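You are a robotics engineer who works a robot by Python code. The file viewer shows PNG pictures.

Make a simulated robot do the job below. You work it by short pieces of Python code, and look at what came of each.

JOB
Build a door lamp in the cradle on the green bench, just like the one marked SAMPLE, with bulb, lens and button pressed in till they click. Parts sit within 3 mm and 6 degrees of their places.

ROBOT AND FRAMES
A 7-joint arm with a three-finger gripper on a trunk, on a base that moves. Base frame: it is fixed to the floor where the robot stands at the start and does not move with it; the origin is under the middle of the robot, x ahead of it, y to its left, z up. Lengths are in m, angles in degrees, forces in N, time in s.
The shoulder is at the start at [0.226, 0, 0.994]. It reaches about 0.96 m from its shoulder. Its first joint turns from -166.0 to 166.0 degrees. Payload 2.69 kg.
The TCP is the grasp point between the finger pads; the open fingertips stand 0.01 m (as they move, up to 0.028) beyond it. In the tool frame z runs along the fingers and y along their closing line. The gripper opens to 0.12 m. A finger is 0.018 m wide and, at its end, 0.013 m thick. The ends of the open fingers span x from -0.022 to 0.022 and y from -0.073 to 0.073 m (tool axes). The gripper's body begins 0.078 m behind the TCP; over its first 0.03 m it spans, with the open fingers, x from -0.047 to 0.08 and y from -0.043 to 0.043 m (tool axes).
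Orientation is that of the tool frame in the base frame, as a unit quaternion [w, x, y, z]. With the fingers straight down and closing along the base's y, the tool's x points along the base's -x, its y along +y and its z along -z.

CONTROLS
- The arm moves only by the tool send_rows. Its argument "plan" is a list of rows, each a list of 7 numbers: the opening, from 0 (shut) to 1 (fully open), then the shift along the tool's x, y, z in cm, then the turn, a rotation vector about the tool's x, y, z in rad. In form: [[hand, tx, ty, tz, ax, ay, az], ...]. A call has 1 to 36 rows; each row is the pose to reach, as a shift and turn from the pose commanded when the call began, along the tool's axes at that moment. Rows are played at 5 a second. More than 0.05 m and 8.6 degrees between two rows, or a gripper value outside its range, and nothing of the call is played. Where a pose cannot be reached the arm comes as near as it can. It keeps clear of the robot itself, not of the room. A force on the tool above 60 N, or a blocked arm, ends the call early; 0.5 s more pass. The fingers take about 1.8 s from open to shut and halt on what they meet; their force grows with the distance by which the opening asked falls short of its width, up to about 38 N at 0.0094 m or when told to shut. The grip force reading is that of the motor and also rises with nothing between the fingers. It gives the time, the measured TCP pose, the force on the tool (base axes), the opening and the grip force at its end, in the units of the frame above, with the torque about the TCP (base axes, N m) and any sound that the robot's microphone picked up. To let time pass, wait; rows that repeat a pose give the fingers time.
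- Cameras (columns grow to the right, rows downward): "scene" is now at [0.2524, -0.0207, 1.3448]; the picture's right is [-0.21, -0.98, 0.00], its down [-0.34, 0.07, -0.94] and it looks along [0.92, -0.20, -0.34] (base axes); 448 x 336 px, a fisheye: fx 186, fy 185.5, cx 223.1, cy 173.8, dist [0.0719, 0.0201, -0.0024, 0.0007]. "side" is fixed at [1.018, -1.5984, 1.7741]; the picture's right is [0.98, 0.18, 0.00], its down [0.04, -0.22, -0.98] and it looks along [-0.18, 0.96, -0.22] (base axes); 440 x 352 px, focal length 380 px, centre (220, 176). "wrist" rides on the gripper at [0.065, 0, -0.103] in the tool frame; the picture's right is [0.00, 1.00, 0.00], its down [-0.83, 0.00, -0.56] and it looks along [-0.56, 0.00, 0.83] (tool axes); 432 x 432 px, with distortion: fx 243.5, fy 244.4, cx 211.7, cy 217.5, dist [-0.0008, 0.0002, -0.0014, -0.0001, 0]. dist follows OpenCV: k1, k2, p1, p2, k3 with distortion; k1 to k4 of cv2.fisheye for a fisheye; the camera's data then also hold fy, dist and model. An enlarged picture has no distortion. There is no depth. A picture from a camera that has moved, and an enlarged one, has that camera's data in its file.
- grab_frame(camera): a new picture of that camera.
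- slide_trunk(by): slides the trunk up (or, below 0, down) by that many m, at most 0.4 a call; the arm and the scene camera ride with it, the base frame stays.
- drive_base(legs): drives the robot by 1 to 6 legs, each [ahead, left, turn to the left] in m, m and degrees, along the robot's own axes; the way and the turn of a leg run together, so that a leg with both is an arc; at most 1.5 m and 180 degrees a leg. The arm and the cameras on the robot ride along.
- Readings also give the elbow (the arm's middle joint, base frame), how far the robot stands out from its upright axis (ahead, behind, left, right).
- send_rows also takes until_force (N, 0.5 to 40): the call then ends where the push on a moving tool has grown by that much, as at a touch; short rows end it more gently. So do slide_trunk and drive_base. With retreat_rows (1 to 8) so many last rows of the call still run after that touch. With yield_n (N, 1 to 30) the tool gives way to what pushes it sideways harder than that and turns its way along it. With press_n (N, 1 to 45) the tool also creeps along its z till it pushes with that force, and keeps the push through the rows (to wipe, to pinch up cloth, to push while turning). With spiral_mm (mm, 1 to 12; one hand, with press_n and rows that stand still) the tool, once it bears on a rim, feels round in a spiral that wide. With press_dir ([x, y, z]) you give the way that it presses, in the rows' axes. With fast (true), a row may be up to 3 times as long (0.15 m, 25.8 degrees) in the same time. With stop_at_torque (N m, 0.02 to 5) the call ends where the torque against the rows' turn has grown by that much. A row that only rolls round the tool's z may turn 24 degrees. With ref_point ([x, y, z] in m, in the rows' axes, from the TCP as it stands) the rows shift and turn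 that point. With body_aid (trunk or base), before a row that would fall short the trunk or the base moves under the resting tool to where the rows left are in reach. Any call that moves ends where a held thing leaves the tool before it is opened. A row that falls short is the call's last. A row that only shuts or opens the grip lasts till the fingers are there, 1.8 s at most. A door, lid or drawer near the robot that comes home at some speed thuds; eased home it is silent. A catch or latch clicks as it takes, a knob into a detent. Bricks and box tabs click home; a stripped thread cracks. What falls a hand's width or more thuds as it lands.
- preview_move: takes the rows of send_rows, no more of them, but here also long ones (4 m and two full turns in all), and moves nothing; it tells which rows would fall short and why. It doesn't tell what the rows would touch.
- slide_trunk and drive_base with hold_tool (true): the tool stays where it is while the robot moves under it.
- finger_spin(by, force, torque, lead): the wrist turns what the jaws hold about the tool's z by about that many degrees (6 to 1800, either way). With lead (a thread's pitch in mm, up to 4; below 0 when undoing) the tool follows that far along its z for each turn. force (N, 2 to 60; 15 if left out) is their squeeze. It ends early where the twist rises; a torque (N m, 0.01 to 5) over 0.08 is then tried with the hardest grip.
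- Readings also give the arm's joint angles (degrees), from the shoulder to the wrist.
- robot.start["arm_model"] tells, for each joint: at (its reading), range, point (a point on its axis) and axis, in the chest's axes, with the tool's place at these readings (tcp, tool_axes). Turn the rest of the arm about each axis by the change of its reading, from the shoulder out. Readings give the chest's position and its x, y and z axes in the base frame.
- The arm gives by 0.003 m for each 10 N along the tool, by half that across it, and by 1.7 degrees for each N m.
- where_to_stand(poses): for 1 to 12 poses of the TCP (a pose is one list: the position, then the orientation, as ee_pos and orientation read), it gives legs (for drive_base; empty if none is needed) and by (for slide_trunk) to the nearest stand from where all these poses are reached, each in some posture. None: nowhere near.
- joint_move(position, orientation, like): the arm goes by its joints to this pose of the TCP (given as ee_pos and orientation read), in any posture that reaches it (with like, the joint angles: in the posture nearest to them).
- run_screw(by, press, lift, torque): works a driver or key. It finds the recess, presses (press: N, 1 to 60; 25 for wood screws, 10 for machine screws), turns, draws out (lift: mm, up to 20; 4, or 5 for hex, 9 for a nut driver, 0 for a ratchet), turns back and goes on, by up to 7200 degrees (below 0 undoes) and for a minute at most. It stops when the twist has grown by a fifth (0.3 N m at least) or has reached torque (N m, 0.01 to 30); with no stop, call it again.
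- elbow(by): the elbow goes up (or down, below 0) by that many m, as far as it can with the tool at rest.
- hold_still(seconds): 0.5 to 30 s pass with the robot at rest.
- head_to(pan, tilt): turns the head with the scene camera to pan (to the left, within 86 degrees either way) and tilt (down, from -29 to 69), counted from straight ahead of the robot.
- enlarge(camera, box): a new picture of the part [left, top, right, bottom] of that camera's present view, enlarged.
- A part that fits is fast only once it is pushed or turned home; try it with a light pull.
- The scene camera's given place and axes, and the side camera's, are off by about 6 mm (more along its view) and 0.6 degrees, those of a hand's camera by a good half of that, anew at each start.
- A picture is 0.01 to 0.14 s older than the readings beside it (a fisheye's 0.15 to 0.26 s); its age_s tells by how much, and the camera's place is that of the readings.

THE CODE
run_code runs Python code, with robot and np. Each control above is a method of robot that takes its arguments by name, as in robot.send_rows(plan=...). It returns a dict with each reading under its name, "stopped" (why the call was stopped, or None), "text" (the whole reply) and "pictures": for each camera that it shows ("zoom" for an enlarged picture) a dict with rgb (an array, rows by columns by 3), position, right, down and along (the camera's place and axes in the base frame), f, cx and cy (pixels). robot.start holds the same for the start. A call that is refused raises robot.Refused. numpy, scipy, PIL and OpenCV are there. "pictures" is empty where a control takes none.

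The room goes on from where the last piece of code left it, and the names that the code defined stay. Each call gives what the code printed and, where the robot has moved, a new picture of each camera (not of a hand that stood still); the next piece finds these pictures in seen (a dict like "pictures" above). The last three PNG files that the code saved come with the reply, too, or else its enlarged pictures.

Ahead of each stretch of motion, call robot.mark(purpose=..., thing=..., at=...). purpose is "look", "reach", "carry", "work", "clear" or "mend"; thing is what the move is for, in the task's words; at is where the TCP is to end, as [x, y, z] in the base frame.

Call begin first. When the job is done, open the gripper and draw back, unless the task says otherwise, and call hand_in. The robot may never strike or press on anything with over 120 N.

Request:
begin()

```text
The code runs in /workdir/runs/start0.
time: 0.0
ee_pos: [0.4493, -0.2145, 1.0719]
orientation: [0.0, 0.0, 1.0, 0.0]
ft_force: [-1.0, 0.8, 0.2]
ft_torque: [-0.02, -0.04, 0.01]
gripper_width: 0.1201
grip_force: 0.0
joint angles: [-24.2, 114.4, 50.4, 116.2, 48.2, 109.8, 71.6]
elbow: [0.5295, 0.1053, 1.1628]
trunk travel left (down, up): [-0.571, 0.042]
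robot x, y, heading: [0.0038, 0.0004, 0.0]
stands out: [0.603, 0.306, 0.306, 0.306]
chest position: [0.1258, -0.0001, 0.9935]
chest axes: [[1.0, 0.0, 0.0], [0.0, 1.0, 0.0], [0.0, 0.0, 1.0]]
head pan, tilt: [-12.1, 20.1]
at 0 s; pictures: scene, wrist, side
```

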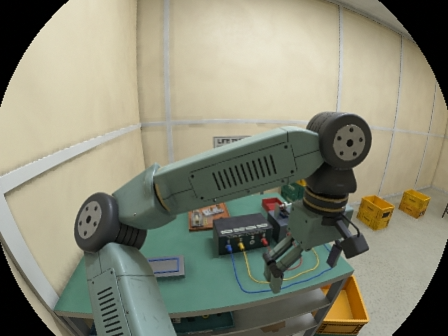

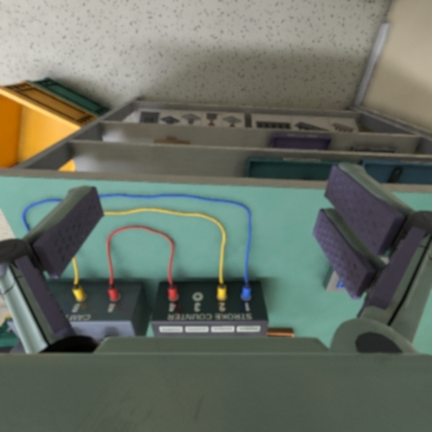

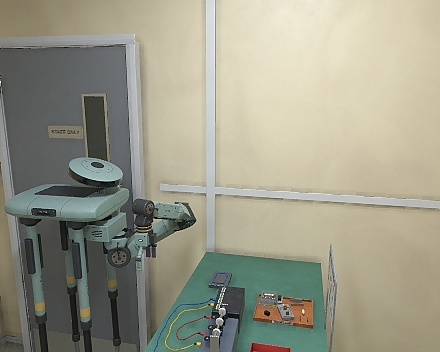

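```python
print(robot.start.keys())
print(robot.start['arm_model'])
from PIL import Image
def save(p,name): Image.fromarray(p['rgb']).save(name)
r=robot.enlarge(camera='side',box=[140,220,360,352]); save(r['pictures']['zoom'],'a.png')
r=robot.enlarge(camera='scene',box=[140,130,340,290]); save(r['pictures']['zoom'],'b.png')
print(r['text']); print({k:v for k,v in r['pictures']['zoom'].items() if k!='rgb'}, r['pictures']['zoom']['rgb'].shape)
```

```text
dict_keys(['stopped', 'text', 'time', 'ee_pos', 'orientation', 'ft_force', 'ft_torque', 'gripper_width', 'grip_force', 'joint angles', 'elbow', 'trunk travel left (down, up)', 'robot x, y, heading', 'stands out', 'chest position', 'chest axes', 'head pan, tilt', 'pictures', 'arm_model'])
{'at': [-24.23, 114.37, 50.37, 116.18, 48.23, 109.81, 71.56], 'range': [[-164.0, 164.0], [-66.0, 124.0], [-147.0, 147.0], [2.0, 147.0], [-164.0, 164.0], [-115.0, 115.0], [-172.0, 172.0]], 'point': [[0.1, 0.0, 0.1], [0.1, 0.0, 0.0], [0.1897, 0.0404, 0.0446], [0.4017, 0.106, 0.169], [0.3949, 0.0024, 0.2302], [0.3219, -0.216, 0.3133], [0.3219, -0.216, 0.2433]], 'axis': [[0.0, 0.0, -1.0], [0.4104, -0.9119, 0.0], [0.8307, 0.3738, 0.4126], [0.5515, -0.4512, -0.7016], [-0.2981, -0.8922, 0.3394], [0.9484, -0.3169, 0.0], [-0.0002, -0.0005, -1.0]], 'slides': [False, False, False, False, False, False, False], 'tcp': [0.3218, -0.2161, 0.0779], 'tool_axes': [[-1.0, 0.0007, 0.0002], [0.0007, 1.0, -0.0005], [-0.0002, -0.0005, -1.0]]}
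1.83 times; it has an f, cx and cy of its own
{'position': array([ 0.2524, -0.0207,  1.3448]), 'right': array([-0.2093, -0.9779,  0.    ]), 'down': array([-0.3367,  0.0721, -0.9389]), 'along': array([ 0.9181, -0.1965, -0.3443]), 'f': 341.3, 'cx': 179.6, 'cy': 135.7, 'age_s': 0.187} (448, 448, 3)
at 0 s; pictures: a.png, b.png
```

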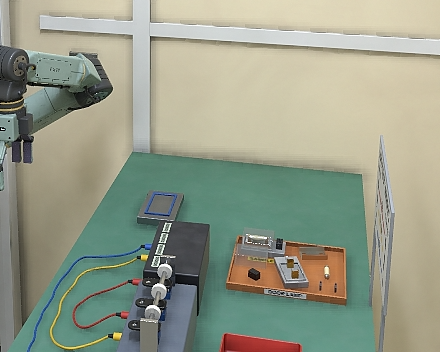

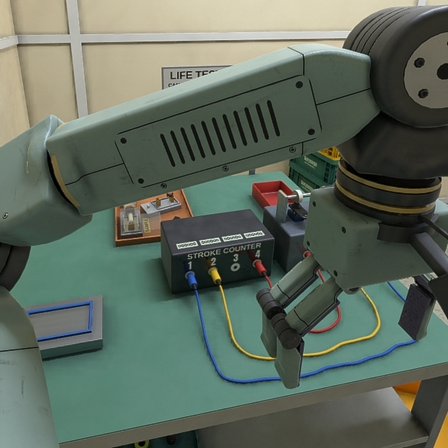

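```python
def zoom(cam,box,name,scale=2):
    r=robot.enlarge(camera=cam,box=box); p=r['pictures']['zoom']
    im=Image.fromarray(p['rgb']); im=im.resize((im.width*scale,im.height*scale),Image.LANCZOS); im.save(name)
    print(name,r['text'],{k:v for k,v in p.items() if k!='rgb'},p['rgb'].shape)
    return p
S1=zoom('side',[248,280,320,336],'a.png')
C1=zoom('scene',[180,192,236,240],'b.png')
S2=zoom('side',[200,260,245,296],'c.png')
```

```text
a.png 6.11 times; it has an f, cx and cy of its own {'position': array([ 1.018 , -1.5984,  1.7741]), 'right': array([0.9832, 0.1824, 0.    ]), 'down': array([ 0.0401, -0.2161, -0.9755]), 'along': array([-0.1779,  0.9592, -0.2198]), 'f': 2319.8, 'cx': -171.1, 'cy': -630.7, 'age_s': 0.031} (352, 440, 3)
b.png 7.65 times; it has an f, cx and cy of its own {'position': array([ 0.2524, -0.0207,  1.3448]), 'right': array([-0.2093, -0.9779,  0.    ]), 'down': array([-0.3367,  0.0721, -0.9389]), 'along': array([ 0.9181, -0.1965, -0.3443]), 'f': 1423.4, 'cx': 345.4, 'cy': -112.8, 'age_s': 0.187} (448, 448, 3)
c.png 9.78 times; it has an f, cx and cy of its own {'position': array([ 1.018 , -1.5984,  1.7741]), 'right': array([0.9832, 0.1824, 0.    ]), 'down': array([ 0.0401, -0.2161, -0.9755]), 'along': array([-0.1779,  0.9592, -0.2198]), 'f': 3711.7, 'cx': 195.6, 'cy': -821.3, 'age_s': 0.031} (352, 440, 3)
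at 0 s; pictures: a.png, b.png, c.png
```

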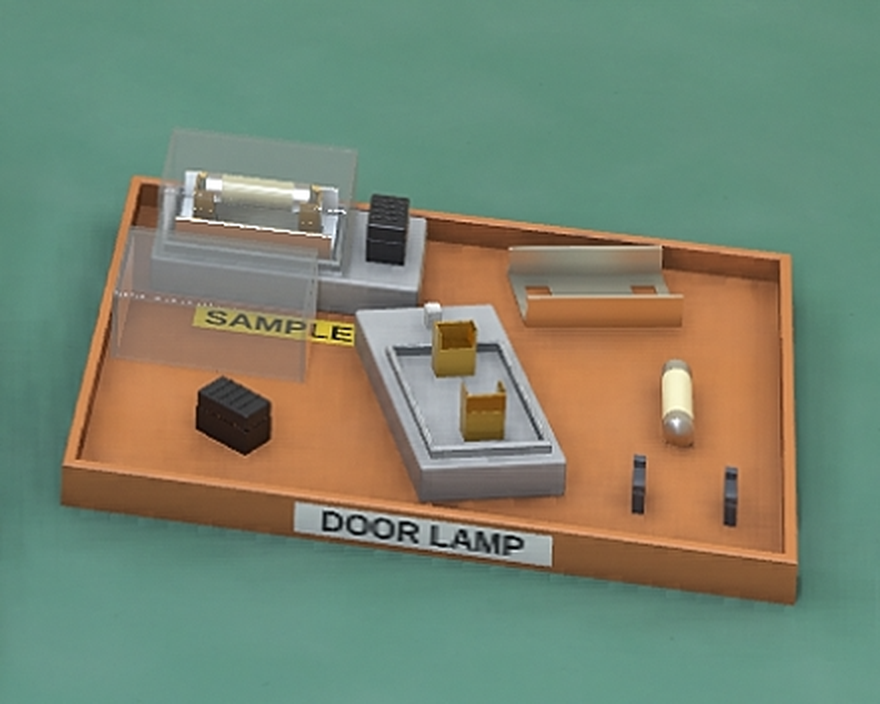

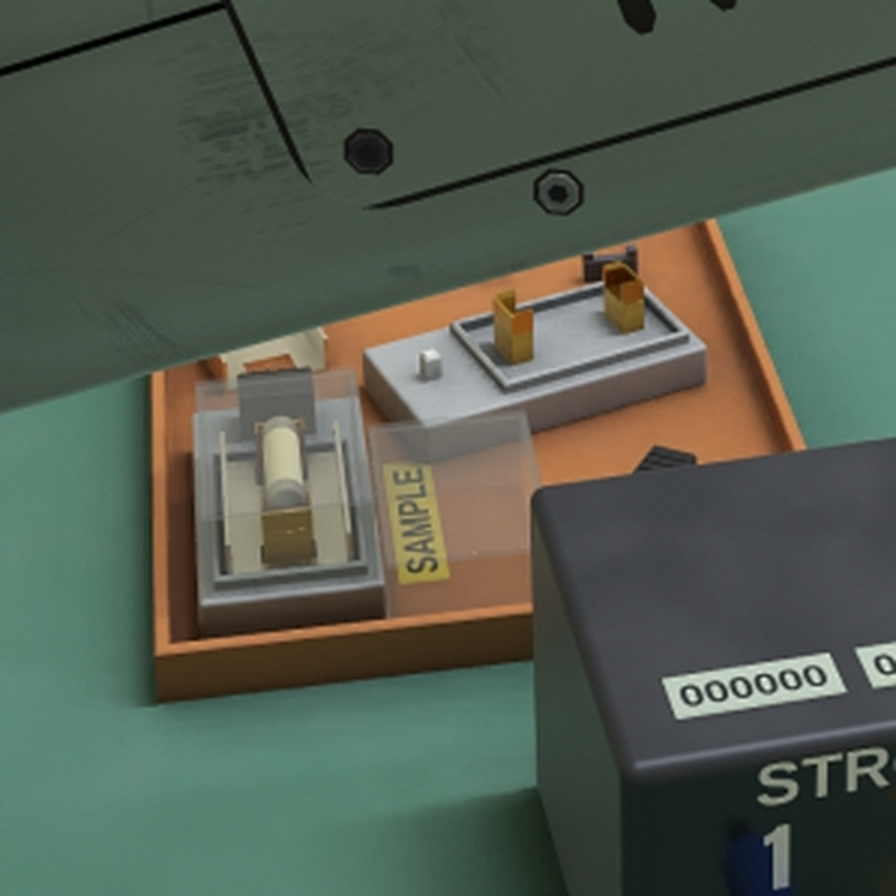

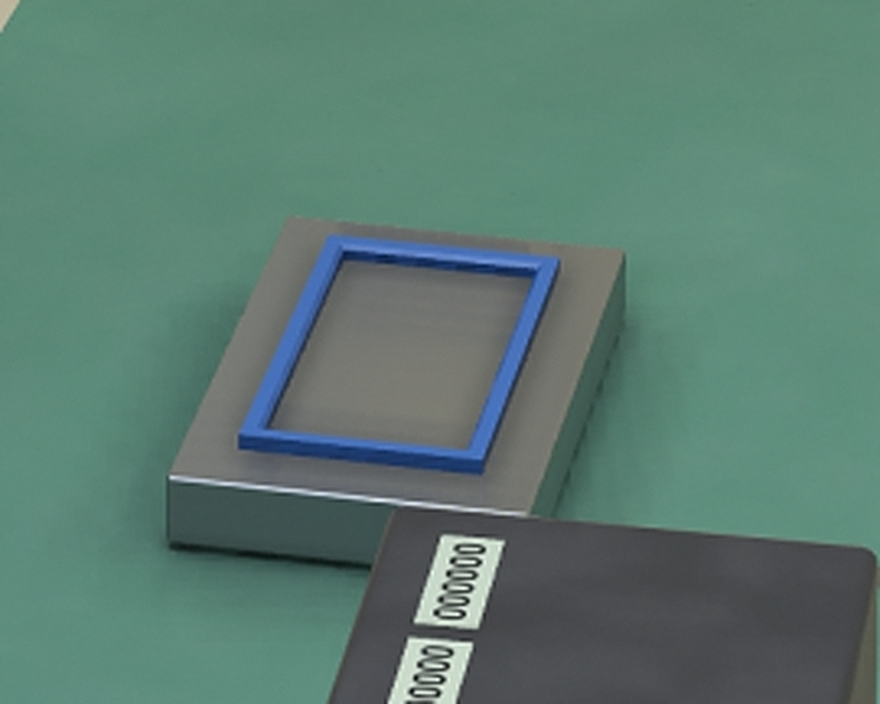

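```python
def ray(p,u,v,s=2):
    u=(u+0.5)/s-0.5; v=(v+0.5)/s-0.5
    d=np.array(p['along'])+np.array(p['right'])*(u-p['cx'])/p['f']+np.array(p['down'])*(v-p['cy'])/p['f']
    return np.array(p['position']),d/np.linalg.norm(d)
def tri(*rays):
    A=np.zeros((3,3));b=np.zeros(3)
    for o,d in rays:
        M=np.eye(3)-np.outer(d,d);A+=M;b+=M@o
    x=np.linalg.solve(A,b)
    return x,[round(float(np.linalg.norm(np.cross(x-o,d))),4) for o,d in rays]
def onz(r,z):
    o,d=r; return o+d*(z-o[2])/d[2]
np.set_printoptions(precision=4,suppress=True)
print('stem',tri(ray(S1,433,305),ray(C1,430,354)))
print('tray corner',tri(ray(S1,133,177),ray(C1,156,655)))
print('housing corner',tri(ray(S1,420,468),ray(C1,706,347)))
print('housing corner',tri(ray(S1,356,311),ray(C1,428,428)))
print('housing corner',tri(ray(S1,492,305),ray(C1,364,350)))
S3=zoom('side',[254,286,290,314],'a.png')
S4=zoom('side',[284,294,320,326],'b.png')
C2=zoom('scene',[140,245,195,290],'c.png')
```

```text
stem (array([ 1.0168, -0.1009,  0.8756]), [0.0017, 0.0017])
tray corner (array([ 0.9038, -0.0123,  0.8628]), [0.0022, 0.0022])
housing corner (array([ 1.015 , -0.188 ,  0.8675]), [0.0012, 0.0012])
housing corner (array([ 0.9899, -0.0964,  0.8672]), [0.002, 0.002])
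housing corner (array([ 1.0375, -0.0824,  0.8668]), [0.0016, 0.0016])
a.png 12.22 times; it has an f, cx and cy of its own {'position': array([ 1.018 , -1.5984,  1.7741]), 'right': array([0.9832, 0.1824, 0.    ]), 'down': array([ 0.0401, -0.2161, -0.9755]), 'along': array([-0.1779,  0.9592, -0.2198]), 'f': 4639.6, 'cx': -415.6, 'cy': -1339.6, 'age_s': 0.031} (352, 440, 3)
b.png 11.00 times; it has an f, cx and cy of its own {'position': array([ 1.018 , -1.5984,  1.7741]), 'right': array([0.9832, 0.1824, 0.    ]), 'down': array([ 0.0401, -0.2161, -0.9755]), 'along': array([-0.1779,  0.9592, -0.2198]), 'f': 4175.7, 'cx': -682.0, 'cy': -1298.0, 'age_s': 0.031} (352, 440, 3)
c.png 6.54 times; it has an f, cx and cy of its own {'position': array([ 0.2524, -0.0207,  1.3448]), 'right': array([-0.2093, -0.9779,  0.    ]), 'down': array([-0.3367,  0.0721, -0.9389]), 'along': array([ 0.9181, -0.1965, -0.3443]), 'f': 1216.3, 'cx': 640.4, 'cy': -468.9, 'age_s': 0.187} (448, 448, 3)
at 0 s; pictures: a.png, b.png, c.png
```

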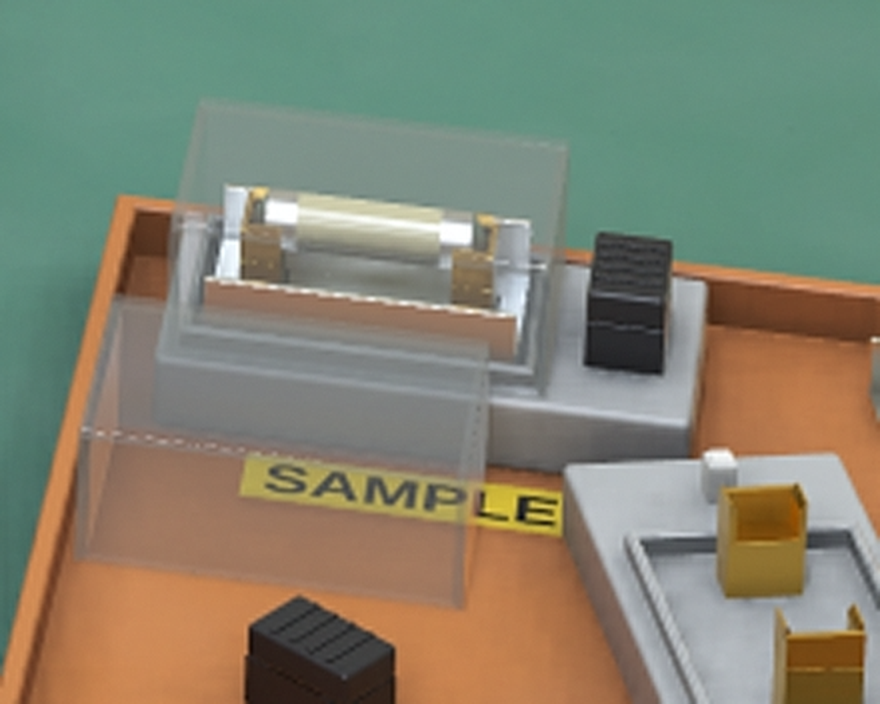

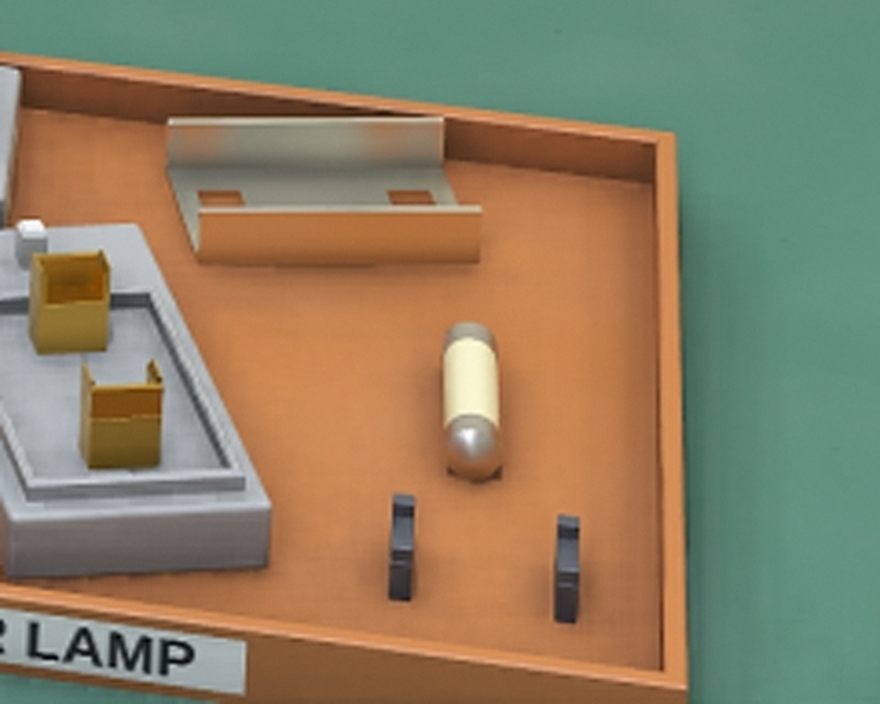

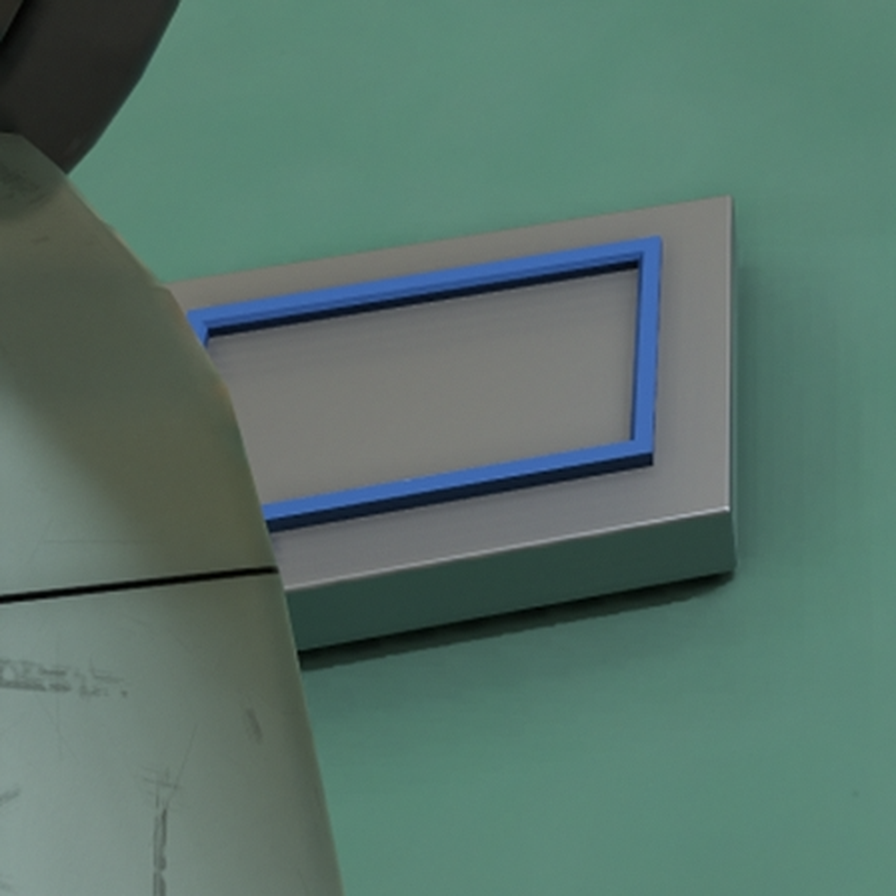

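```python
print('cradle corner near-right',tri(ray(S2,169,476),ray(C2,729,509)))
print('cradle bottom',tri(ray(S2,169,545),ray(C2,735,570)))
print('blue outer near-right',tri(ray(S2,239,434),ray(C2,654,450)))
print('blue outer far-right',tri(ray(S2,485,459),ray(C2,661,238)))
for n,uv in dict(a=(239,434),b=(485,459),c=(560,258),d=(329,236),ia=(266,430),ib=(470,450),ic=(540,265),id=(343,249)).items():
    print(n,onz(ray(S2,*uv),0.865))
for n,uv,z in [('bulb1',(680,435),0.856),('bulb2',(676,368),0.856),('refl',(526,326),0.851),('refl',(681,326),0.851),('refl top',(511,247),0.862),('refl top',(661,247),0.862),('button',(233,397),0.866),('lens',(112,358),0.851),('lens',(305,381),0.851),('tray',(62,463),0.863),('tray',(797,563),0.863),('tray',(792,255),0.863),('hous',(565,460),0.867)]:
    print(n,onz(ray(S1,*uv),z))
print('box top corner',tri(ray(S2,390,508),ray(C1,633,772)), tri(ray(S2,872,550),ray(C1,535,490)))
S5=zoom('side',[310,235,360,352],'a.png')
C3=zoom('scene',[195,120,275,180],'b.png')
S6=zoom('side',[180,270,280,352],'c.png')
```

```text
cradle corner near-right (array([0.6603, 0.0173, 0.8688]), [0.0037, 0.0037])
cradle bottom (array([0.6603, 0.0173, 0.8504]), [0.0035, 0.0035])
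blue outer near-right (array([0.6747, 0.0331, 0.8731]), [0.0035, 0.0035])
blue outer far-right (array([0.7361, 0.0332, 0.8721]), [0.0036, 0.0036])
a [0.6731 0.0533 0.865 ]
b [0.7353 0.0521 0.865 ]
c [0.7366 0.1599 0.865 ]
d [0.675  0.1609 0.865 ]
ia [0.6793 0.0565 0.865 ]
ib [0.7309 0.0559 0.865 ]
ic [0.7321 0.1551 0.865 ]
id [0.68   0.1545 0.865 ]
bulb1 [ 1.1029 -0.1323  0.856 ]
bulb2 [ 1.1027 -0.0908  0.856 ]
refl [ 1.0508 -0.0649  0.851 ]
refl [ 1.1056 -0.0548  0.851 ]
refl top [ 1.0449 -0.0311  0.862 ]
refl top [ 1.0989 -0.0211  0.862 ]
button [ 0.9512 -0.1532  0.866 ]
lens [ 0.9063 -0.1126  0.851 ]
lens [ 0.9744 -0.1147  0.851 ]
tray [ 0.8968 -0.1983  0.863 ]
tray [ 1.1376 -0.2105  0.863 ]
tray [ 1.1456 -0.0196  0.863 ]
hous [ 1.0634 -0.1719  0.867 ]
box top corner (array([ 0.7403, -0.1112,  0.9389]), [0.0021, 0.0021]) (array([ 0.8485, -0.1076,  0.9377]), [0.002, 0.002])
a.png 3.01 times; it has an f, cx and cy of its own {'position': array([ 1.018 , -1.5984,  1.7741]), 'right': array([0.9832, 0.1824, 0.    ]), 'down': array([ 0.0401, -0.2161, -0.9755]), 'along': array([-0.1779,  0.9592, -0.2198]), 'f': 1142.1, 'cx': -126.0, 'cy': -177.5, 'age_s': 0.031} (352, 440, 3)
b.png 5.39 times; it has an f, cx and cy of its own {'position': array([ 0.2524, -0.0207,  1.3448]), 'right': array([-0.2093, -0.9779,  0.    ]), 'down': array([-0.3367,  0.0721, -0.9389]), 'along': array([ 0.9181, -0.1965, -0.3443]), 'f': 1003.2, 'cx': 155.5, 'cy': 358.6, 'age_s': 0.187} (448, 448, 3)
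c.png 4.29 times; it has an f, cx and cy of its own {'position': array([ 1.018 , -1.5984,  1.7741]), 'right': array([0.9832, 0.1824, 0.    ]), 'down': array([ 0.0401, -0.2161, -0.9755]), 'along': array([-0.1779,  0.9592, -0.2198]), 'f': 1629.5, 'cx': 177.1, 'cy': -403.5, 'age_s': 0.031} (352, 440, 3)
at 0 s; pictures: a.png, b.png, c.png
```

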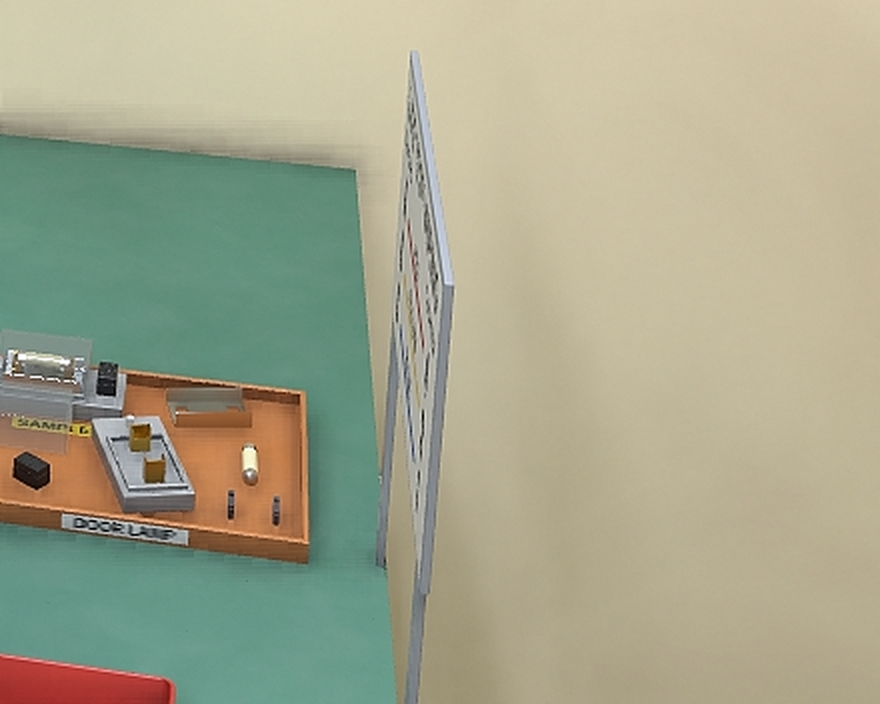

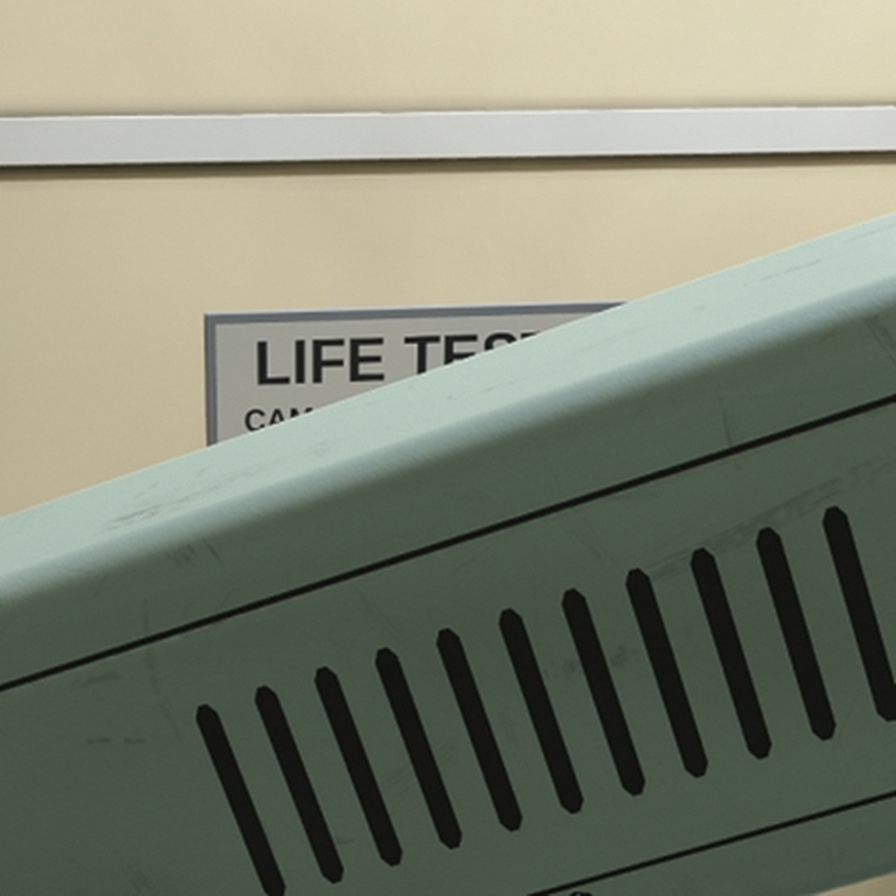

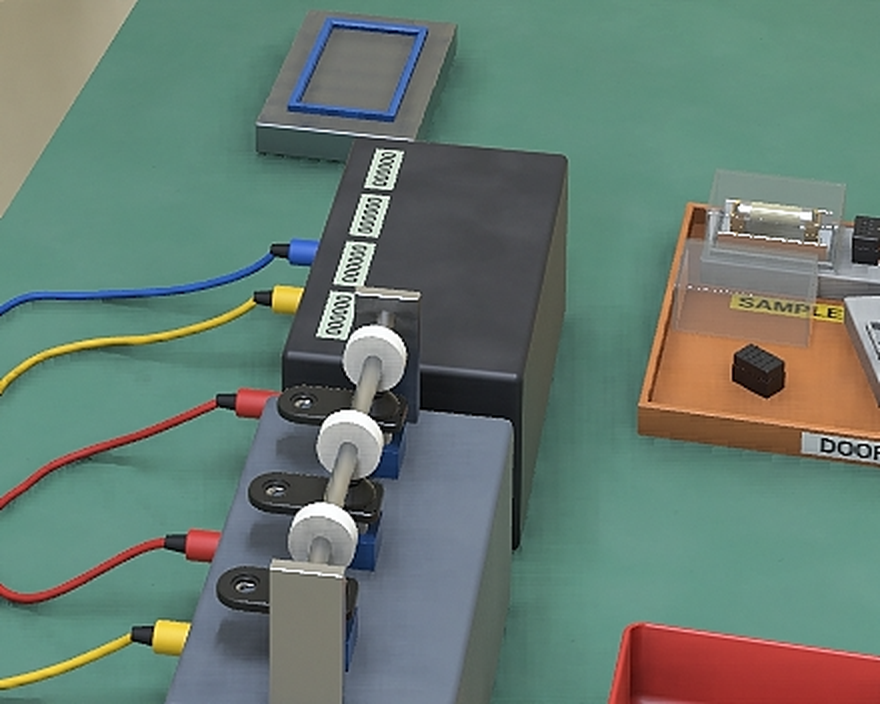

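```python
from scipy.spatial.transform import Rotation as Rot
sp=robot.start['pictures']['side']
for uv in [(145,351),(207,252),(321,263),(329,351)]:
    print(uv,onz(ray(sp,*uv,s=1),0.85))
print('sign top-left',tri(ray(S5,414,52),ray(C3,205,314)))
o,d=ray(S5,448,286); print('sign top right',o+d*(1.2-o[0])/d[0], onz(ray(S5,380,567),0.85))
def Rdown(yaw):
    # yaw: heading of tool x in base, deg
    a=np.radians(yaw); x=np.array([np.cos(a),np.sin(a),0]); z=np.array([0,0,-1.]); return np.column_stack([x,np.cross(z,x),z])
def quat(R):
    q=Rot.from_matrix(R).as_quat(); return [q[3],q[0],q[1],q[2]]
def mat(q): return Rot.from_quat([q[1],q[2],q[3],q[0]]).as_matrix()
for s in (0,180):
    poses=[[1.027,-0.135,0.87]+quat(Rdown(105+s)),[1.103,-0.11,0.87]+quat(Rdown(90+s)),[1.075,-0.043,0.87]+quat(Rdown(190)),[0.705,0.087,0.89]+quat(Rdown(90+s)),[0.705,0.087,0.98]+quat(Rdown(90+s)),[1.103,-0.11,0.97]+quat(Rdown(90+s))]
    print(robot.where_to_stand(poses=poses)['text'])
C4=zoom('scene',[60,260,360,336],'a.png')
W0=zoom('wrist',[0,60,432,260],'b.png')
S7=zoom('side',[90,180,210,290],'c.png')
```

```text
(145, 351) [ 0.5298 -0.4617  0.85  ]
(207, 252) [0.5649 0.4267 0.85  ]
(321, 263) [1.2116 0.3987 0.85  ]
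(329, 351) [ 1.1876 -0.3397  0.85  ]
sign top-left (array([ 1.1878, -0.1703,  1.1982]), [0.0009, 0.0009])
sign top right [ 1.2    -0.3062  1.1062] [ 1.1839 -0.2086  0.85  ]
legs: [[0.225, -0.075, 0.0]]
by: 0.0
legs: [[0.225, -0.075, 0.0]]
by: 0.0
a.png 0.96 times; it has an f, cx and cy of its own {'position': array([ 0.2524, -0.0207,  1.3448]), 'right': array([-0.2093, -0.9779,  0.    ]), 'down': array([-0.3367,  0.0721, -0.9389]), 'along': array([ 0.9181, -0.1965, -0.3443]), 'f': 177.8, 'cx': 252.9, 'cy': 66.6, 'age_s': 0.187} (448, 448, 3)
b.png 1.00 times; it has an f, cx and cy of its own {'position': array([ 0.3824, -0.2149,  1.1754]), 'right': array([-0.0047,  1.    , -0.0012]), 'down': array([0.831 , 0.0046, 0.5562]), 'along': array([ 0.5562,  0.0016, -0.831 ]), 'f': 243.2, 'cx': 211.5, 'cy': 222.6, 'age_s': 0.03} (432, 432, 3)
c.png 3.20 times; it has an f, cx and cy of its own {'position': array([ 1.018 , -1.5984,  1.7741]), 'right': array([0.9832, 0.1824, 0.    ]), 'down': array([ 0.0401, -0.2161, -0.9755]), 'along': array([-0.1779,  0.9592, -0.2198]), 'f': 1214.7, 'cx': 444.0, 'cy': -12.8, 'age_s': 0.031} (352, 440, 3)
at 0 s; pictures: scene, wrist, side, a.png, b.png, c.png
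```

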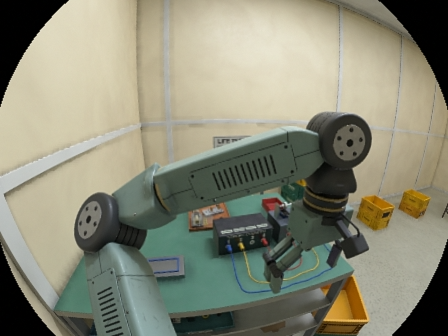

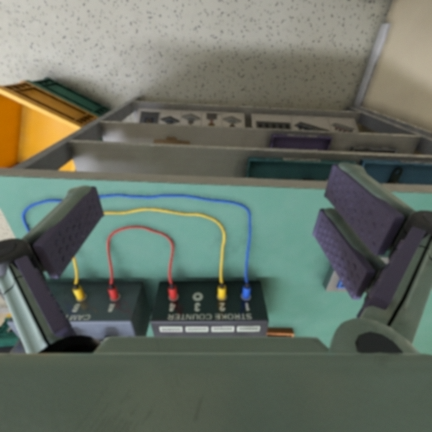

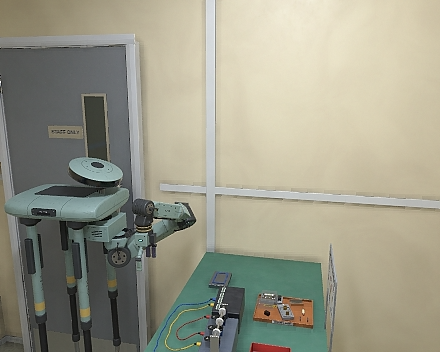

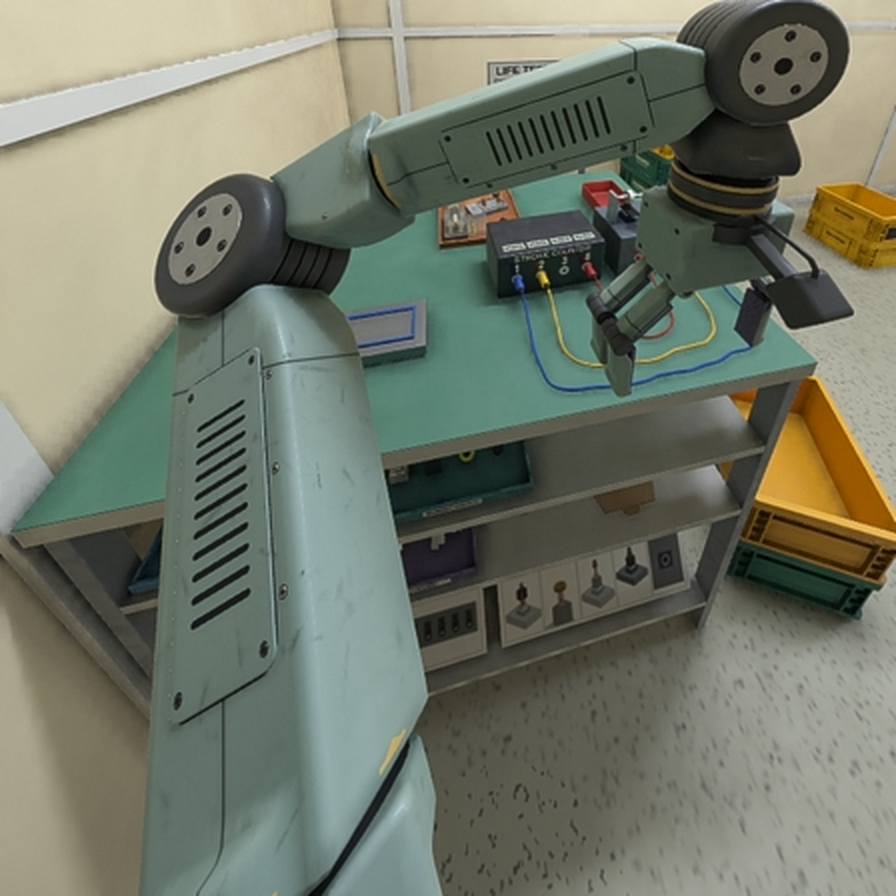

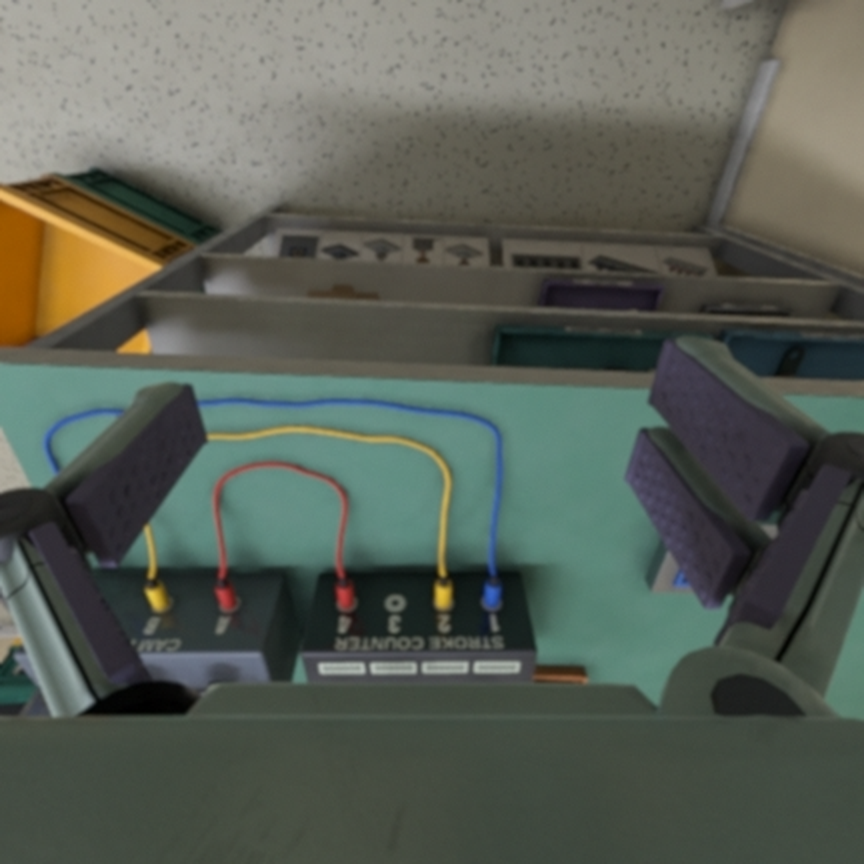

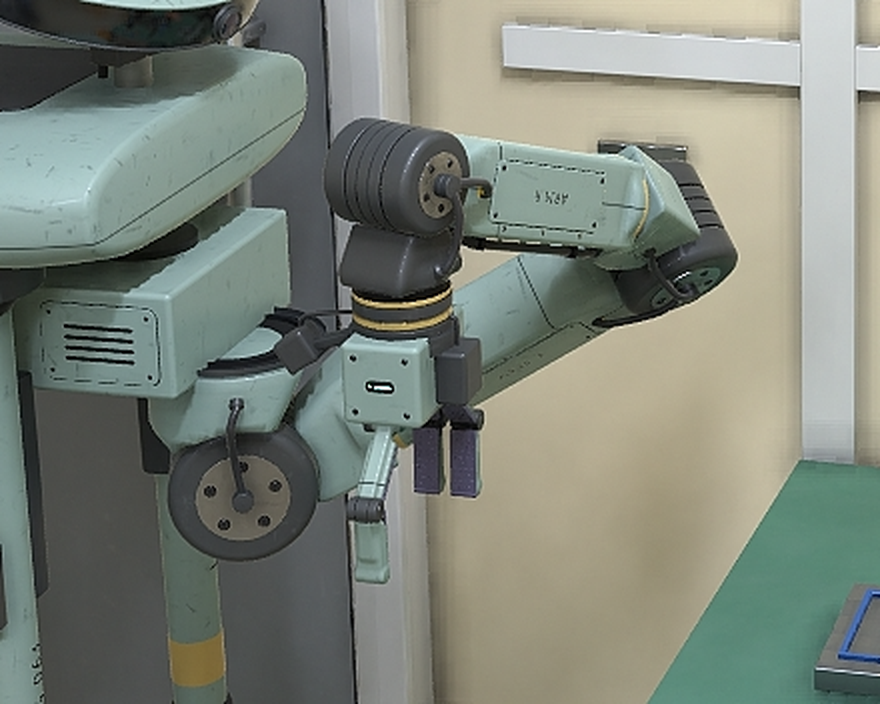

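```python
for uv in [(0,362),(430,382),(860,396)]: print('wrist edge',onz(ray(W0,*uv),0.85))
for uv in [(12,531),(385,455),(816,362)]: print('scene edge',onz(ray(C4,*uv),0.85))
print('leg foot',onz(ray(C4,702,628),0),onz(ray(W0,275,208),0),onz(ray(W0,712,228),0))
print('crate',onz(ray(W0,95,170),0.15),onz(ray(C4,868,620),0.0))
AM=robot.start['arm_model']
def fk(q,full=False):
    R=np.eye(3);t=np.zeros(3);pts=[]
    for i in range(7):
        p=np.array(AM['point'][i]);a=np.array(AM['axis'][i]);a=a/np.linalg.norm(a)
        pts.append(R@p+t)
        Ri=Rot.from_rotvec(a*np.radians(q[i]-AM['at'][i])).as_matrix()
        t=t+R@(p-Ri@p);R=R@Ri
    out=(R@np.array(AM['tcp'])+t,R@np.array(AM['tool_axes']).T)
    return out+(pts,) if full else out
from scipy.optimize import least_squares
lo,hi=np.array(AM['range']).T
def ik(p,R,chest,q0,w=2e-5):
    def f(q):
        pp,RR=fk(q); return np.r_[pp+chest-p,0.3*Rot.from_matrix(RR@R.T).as_rotvec(),w*(q-q0)]
    s=least_squares(f,np.clip(q0,lo+.1,hi-.1),bounds=(lo,hi)); return s.x,np.linalg.norm(s.fun[:6])
q0=np.array(AM['at'])
for e in (2,10,20,30,40,60):
    q=q0.copy();q[3]=e;P=fk(q,True)[2];print(e,np.linalg.norm(P[5]-P[1]))
chest=np.array([0.1258+0.2,-0.04,0.9935])
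for n,p,y in [('h',[1.027,-0.135,0.87],105),('h',[1.027,-0.135,0.87],285),('b',[1.103,-0.11,0.87],90),('b',[1.103,-0.11,0.95],90),('b',[1.103,-0.11,0.87],270),('r',[1.075,-0.043,0.87],190),('c',[0.705,0.087,0.89],90),('c',[0.705,0.087,0.89],180),('c',[0.705,0.087,0.89],270),('c',[0.705,0.087,0.98],90)]:
    q,e=ik(np.array(p),Rdown(y),chest,q0);print(n,y,q.round(0),round(e,4),fk(q,True)[2][3]+chest)
```

```text
wrist edge [ 0.5291 -0.5207  0.85  ]
wrist edge [ 0.5434 -0.2097  0.85  ]
wrist edge [0.5534 0.114  0.85  ]
scene edge [0.5482 0.4209 0.85  ]
scene edge [0.5367 0.0632 0.85  ]
scene edge [ 0.5239 -0.5441  0.85  ]
leg foot [ 0.5254 -0.538   0.    ] [ 0.544  -0.5411  0.    ] [0.5798 0.4297 0.    ]
crate [ 0.4615 -0.8204  0.15  ] [ 0.4545 -0.9231  0.    ]
2 0.7211256777196352
10 0.7234164839545114
20 0.7213241139657683
30 0.7137420319900561
40 0.7007279422515893
60 0.6588405068947549
h 105 [-34. 100.  85.  99.  90.  92. 172.] 0.1334 [0.7394 0.1277 1.0597]
h 285 [-28. 101.  87.  74.  80.  96.  29.] 0.0 [0.753  0.0975 1.0634]
b 90 [-30. 124. 118. 105.  96.  50. 172.] 0.2172 [0.7071 0.0887 1.1809]
b 90 [-35. 124. 104. 104.  91.  63. 172.] 0.2401 [0.6941 0.1052 1.1877]
b 270 [-18.  99.  88.  46.  84.  98.  61.] 0.0 [0.7749 0.0333 1.0534]
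r 190 [-30.  99.  85.  60.  85.  98. 139.] 0.0 [0.7509 0.1079 1.0504]
c 90 [-68.  88.  58. 147.  65. 115. 172.] 0.1451 [0.5889 0.2828 1.0004]
c 180 [-87.  83.  61. 136.  74. 115. 129.] 0.0 [0.4769 0.3169 0.9643]
c 270 [-91.  92.  65. 136.  71. 105.  42.] 0.0 [0.4499 0.32   1.0182]
c 90 [-69.  93.  45. 143.  53. 115. 172.] 0.149 [0.5799 0.284  1.039 ]
at 0 s; pictures: none, as the robot has not moved
```

```python
robot.mark(purpose='reach',thing='door lamp housing',at=[0.649,-0.29,1.072])
r=robot.drive_base(legs=[[0.2,-0.075,0]]); print(r['text'])
robot.mark(purpose='look',thing='tray and cradle',at=list(map(float,r['ee_pos'])))
r=robot.head_to(pan=10,tilt=45); print(r['text']); last=r
```

```text
time: 1.9
ee_pos: [0.6462, -0.2926, 1.0718]
orientation: [0.0, 0.0, 1.0, 0.0]
ft_force: [0.7, 0.3, 0.1]
ft_torque: [-0.02, 0.03, 0.02]
gripper_width: 0.1201
grip_force: 0.0
joint angles: [-24.2, 114.4, 50.4, 116.2, 48.2, 109.8, 71.6]
elbow: [0.7273, 0.0292, 1.1621]
trunk travel left (down, up): [-0.571, 0.042]
robot x, y, heading: [0.197, -0.0747, -0.0]
stands out: [0.603, 0.306, 0.306, 0.306]
chest position: [0.3247, -0.0754, 0.9931]
chest axes: [[1.0, 0.0, -0.0002], [0.0, 1.0, -0.0001], [0.0002, 0.0001, 1.0]]
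head pan, tilt: [-12.1, 20.1]
time: 3.2
ee_pos: [0.6466, -0.2929, 1.0719]
orientation: [0.0, 0.0, 1.0, 0.0]
ft_force: [-0.5, 0.4, -0.1]
ft_torque: [0.04, -0.03, -0.01]
gripper_width: 0.1201
grip_force: 0.1
joint angles: [-24.2, 114.4, 50.4, 116.2, 48.2, 109.8, 71.6]
elbow: [0.7273, 0.0292, 1.1621]
trunk travel left (down, up): [-0.571, 0.042]
robot x, y, heading: [0.2012, -0.0752, -0.1]
stands out: [0.603, 0.306, 0.306, 0.306]
chest position: [0.3251, -0.0757, 0.9931]
chest axes: [[1.0, 0.0, 0.0], [0.0, 1.0, 0.0], [0.0, 0.0, 1.0]]
head pan, tilt: [9.9, 45.0]
at 3 s; pictures: scene, wrist, side
```

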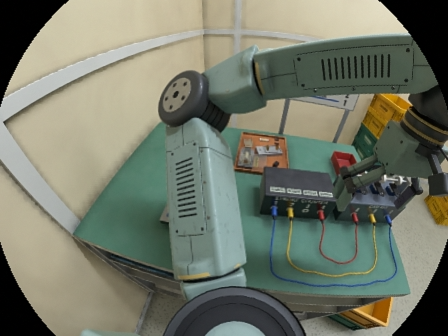

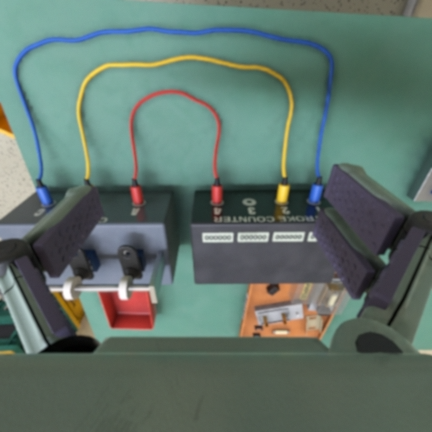

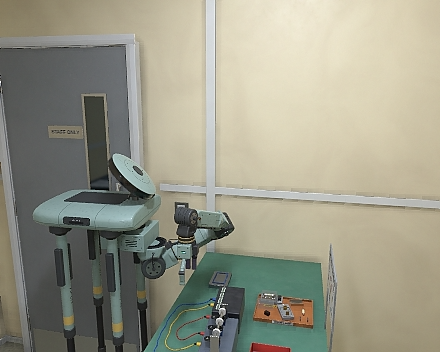

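```python
C5=zoom('scene',[232,126,292,180],'a.png')
W1=zoom('wrist',[245,270,335,345],'b.png')
C6=zoom('scene',[236,136,270,172],'c.png')
```

```text
a.png 7.02 times; it has an f, cx and cy of its own {'position': array([ 0.4399, -0.0611,  1.3043]), 'right': array([ 0.1719, -0.9851,  0.    ]), 'down': array([-0.6964, -0.1215, -0.7073]), 'along': array([ 0.6968,  0.1216, -0.7069]), 'f': 1305.7, 'cx': -62.8, 'cy': 378.7, 'age_s': 0.194} (448, 448, 3)
b.png 4.79 times; it has an f, cx and cy of its own {'position': array([ 0.5838, -0.2909,  1.1748]), 'right': array([-0.0038,  1.    , -0.0011]), 'down': array([0.8312, 0.0037, 0.5559]), 'along': array([ 0.5559,  0.0012, -0.8312]), 'f': 1166.6, 'cx': -160.0, 'cy': -214.9, 'age_s': 0.037} (432, 432, 3)
c.png 8.98 times; it has an f, cx and cy of its own {'position': array([ 0.4399, -0.0611,  1.3043]), 'right': array([ 0.1719, -0.9851,  0.    ]), 'down': array([-0.6964, -0.1215, -0.7073]), 'along': array([ 0.6968,  0.1216, -0.7069]), 'f': 1671.2, 'cx': -50.8, 'cy': 406.7, 'age_s': 0.194} (448, 448, 3)
at 3 s; pictures: a.png, b.png, c.png
```

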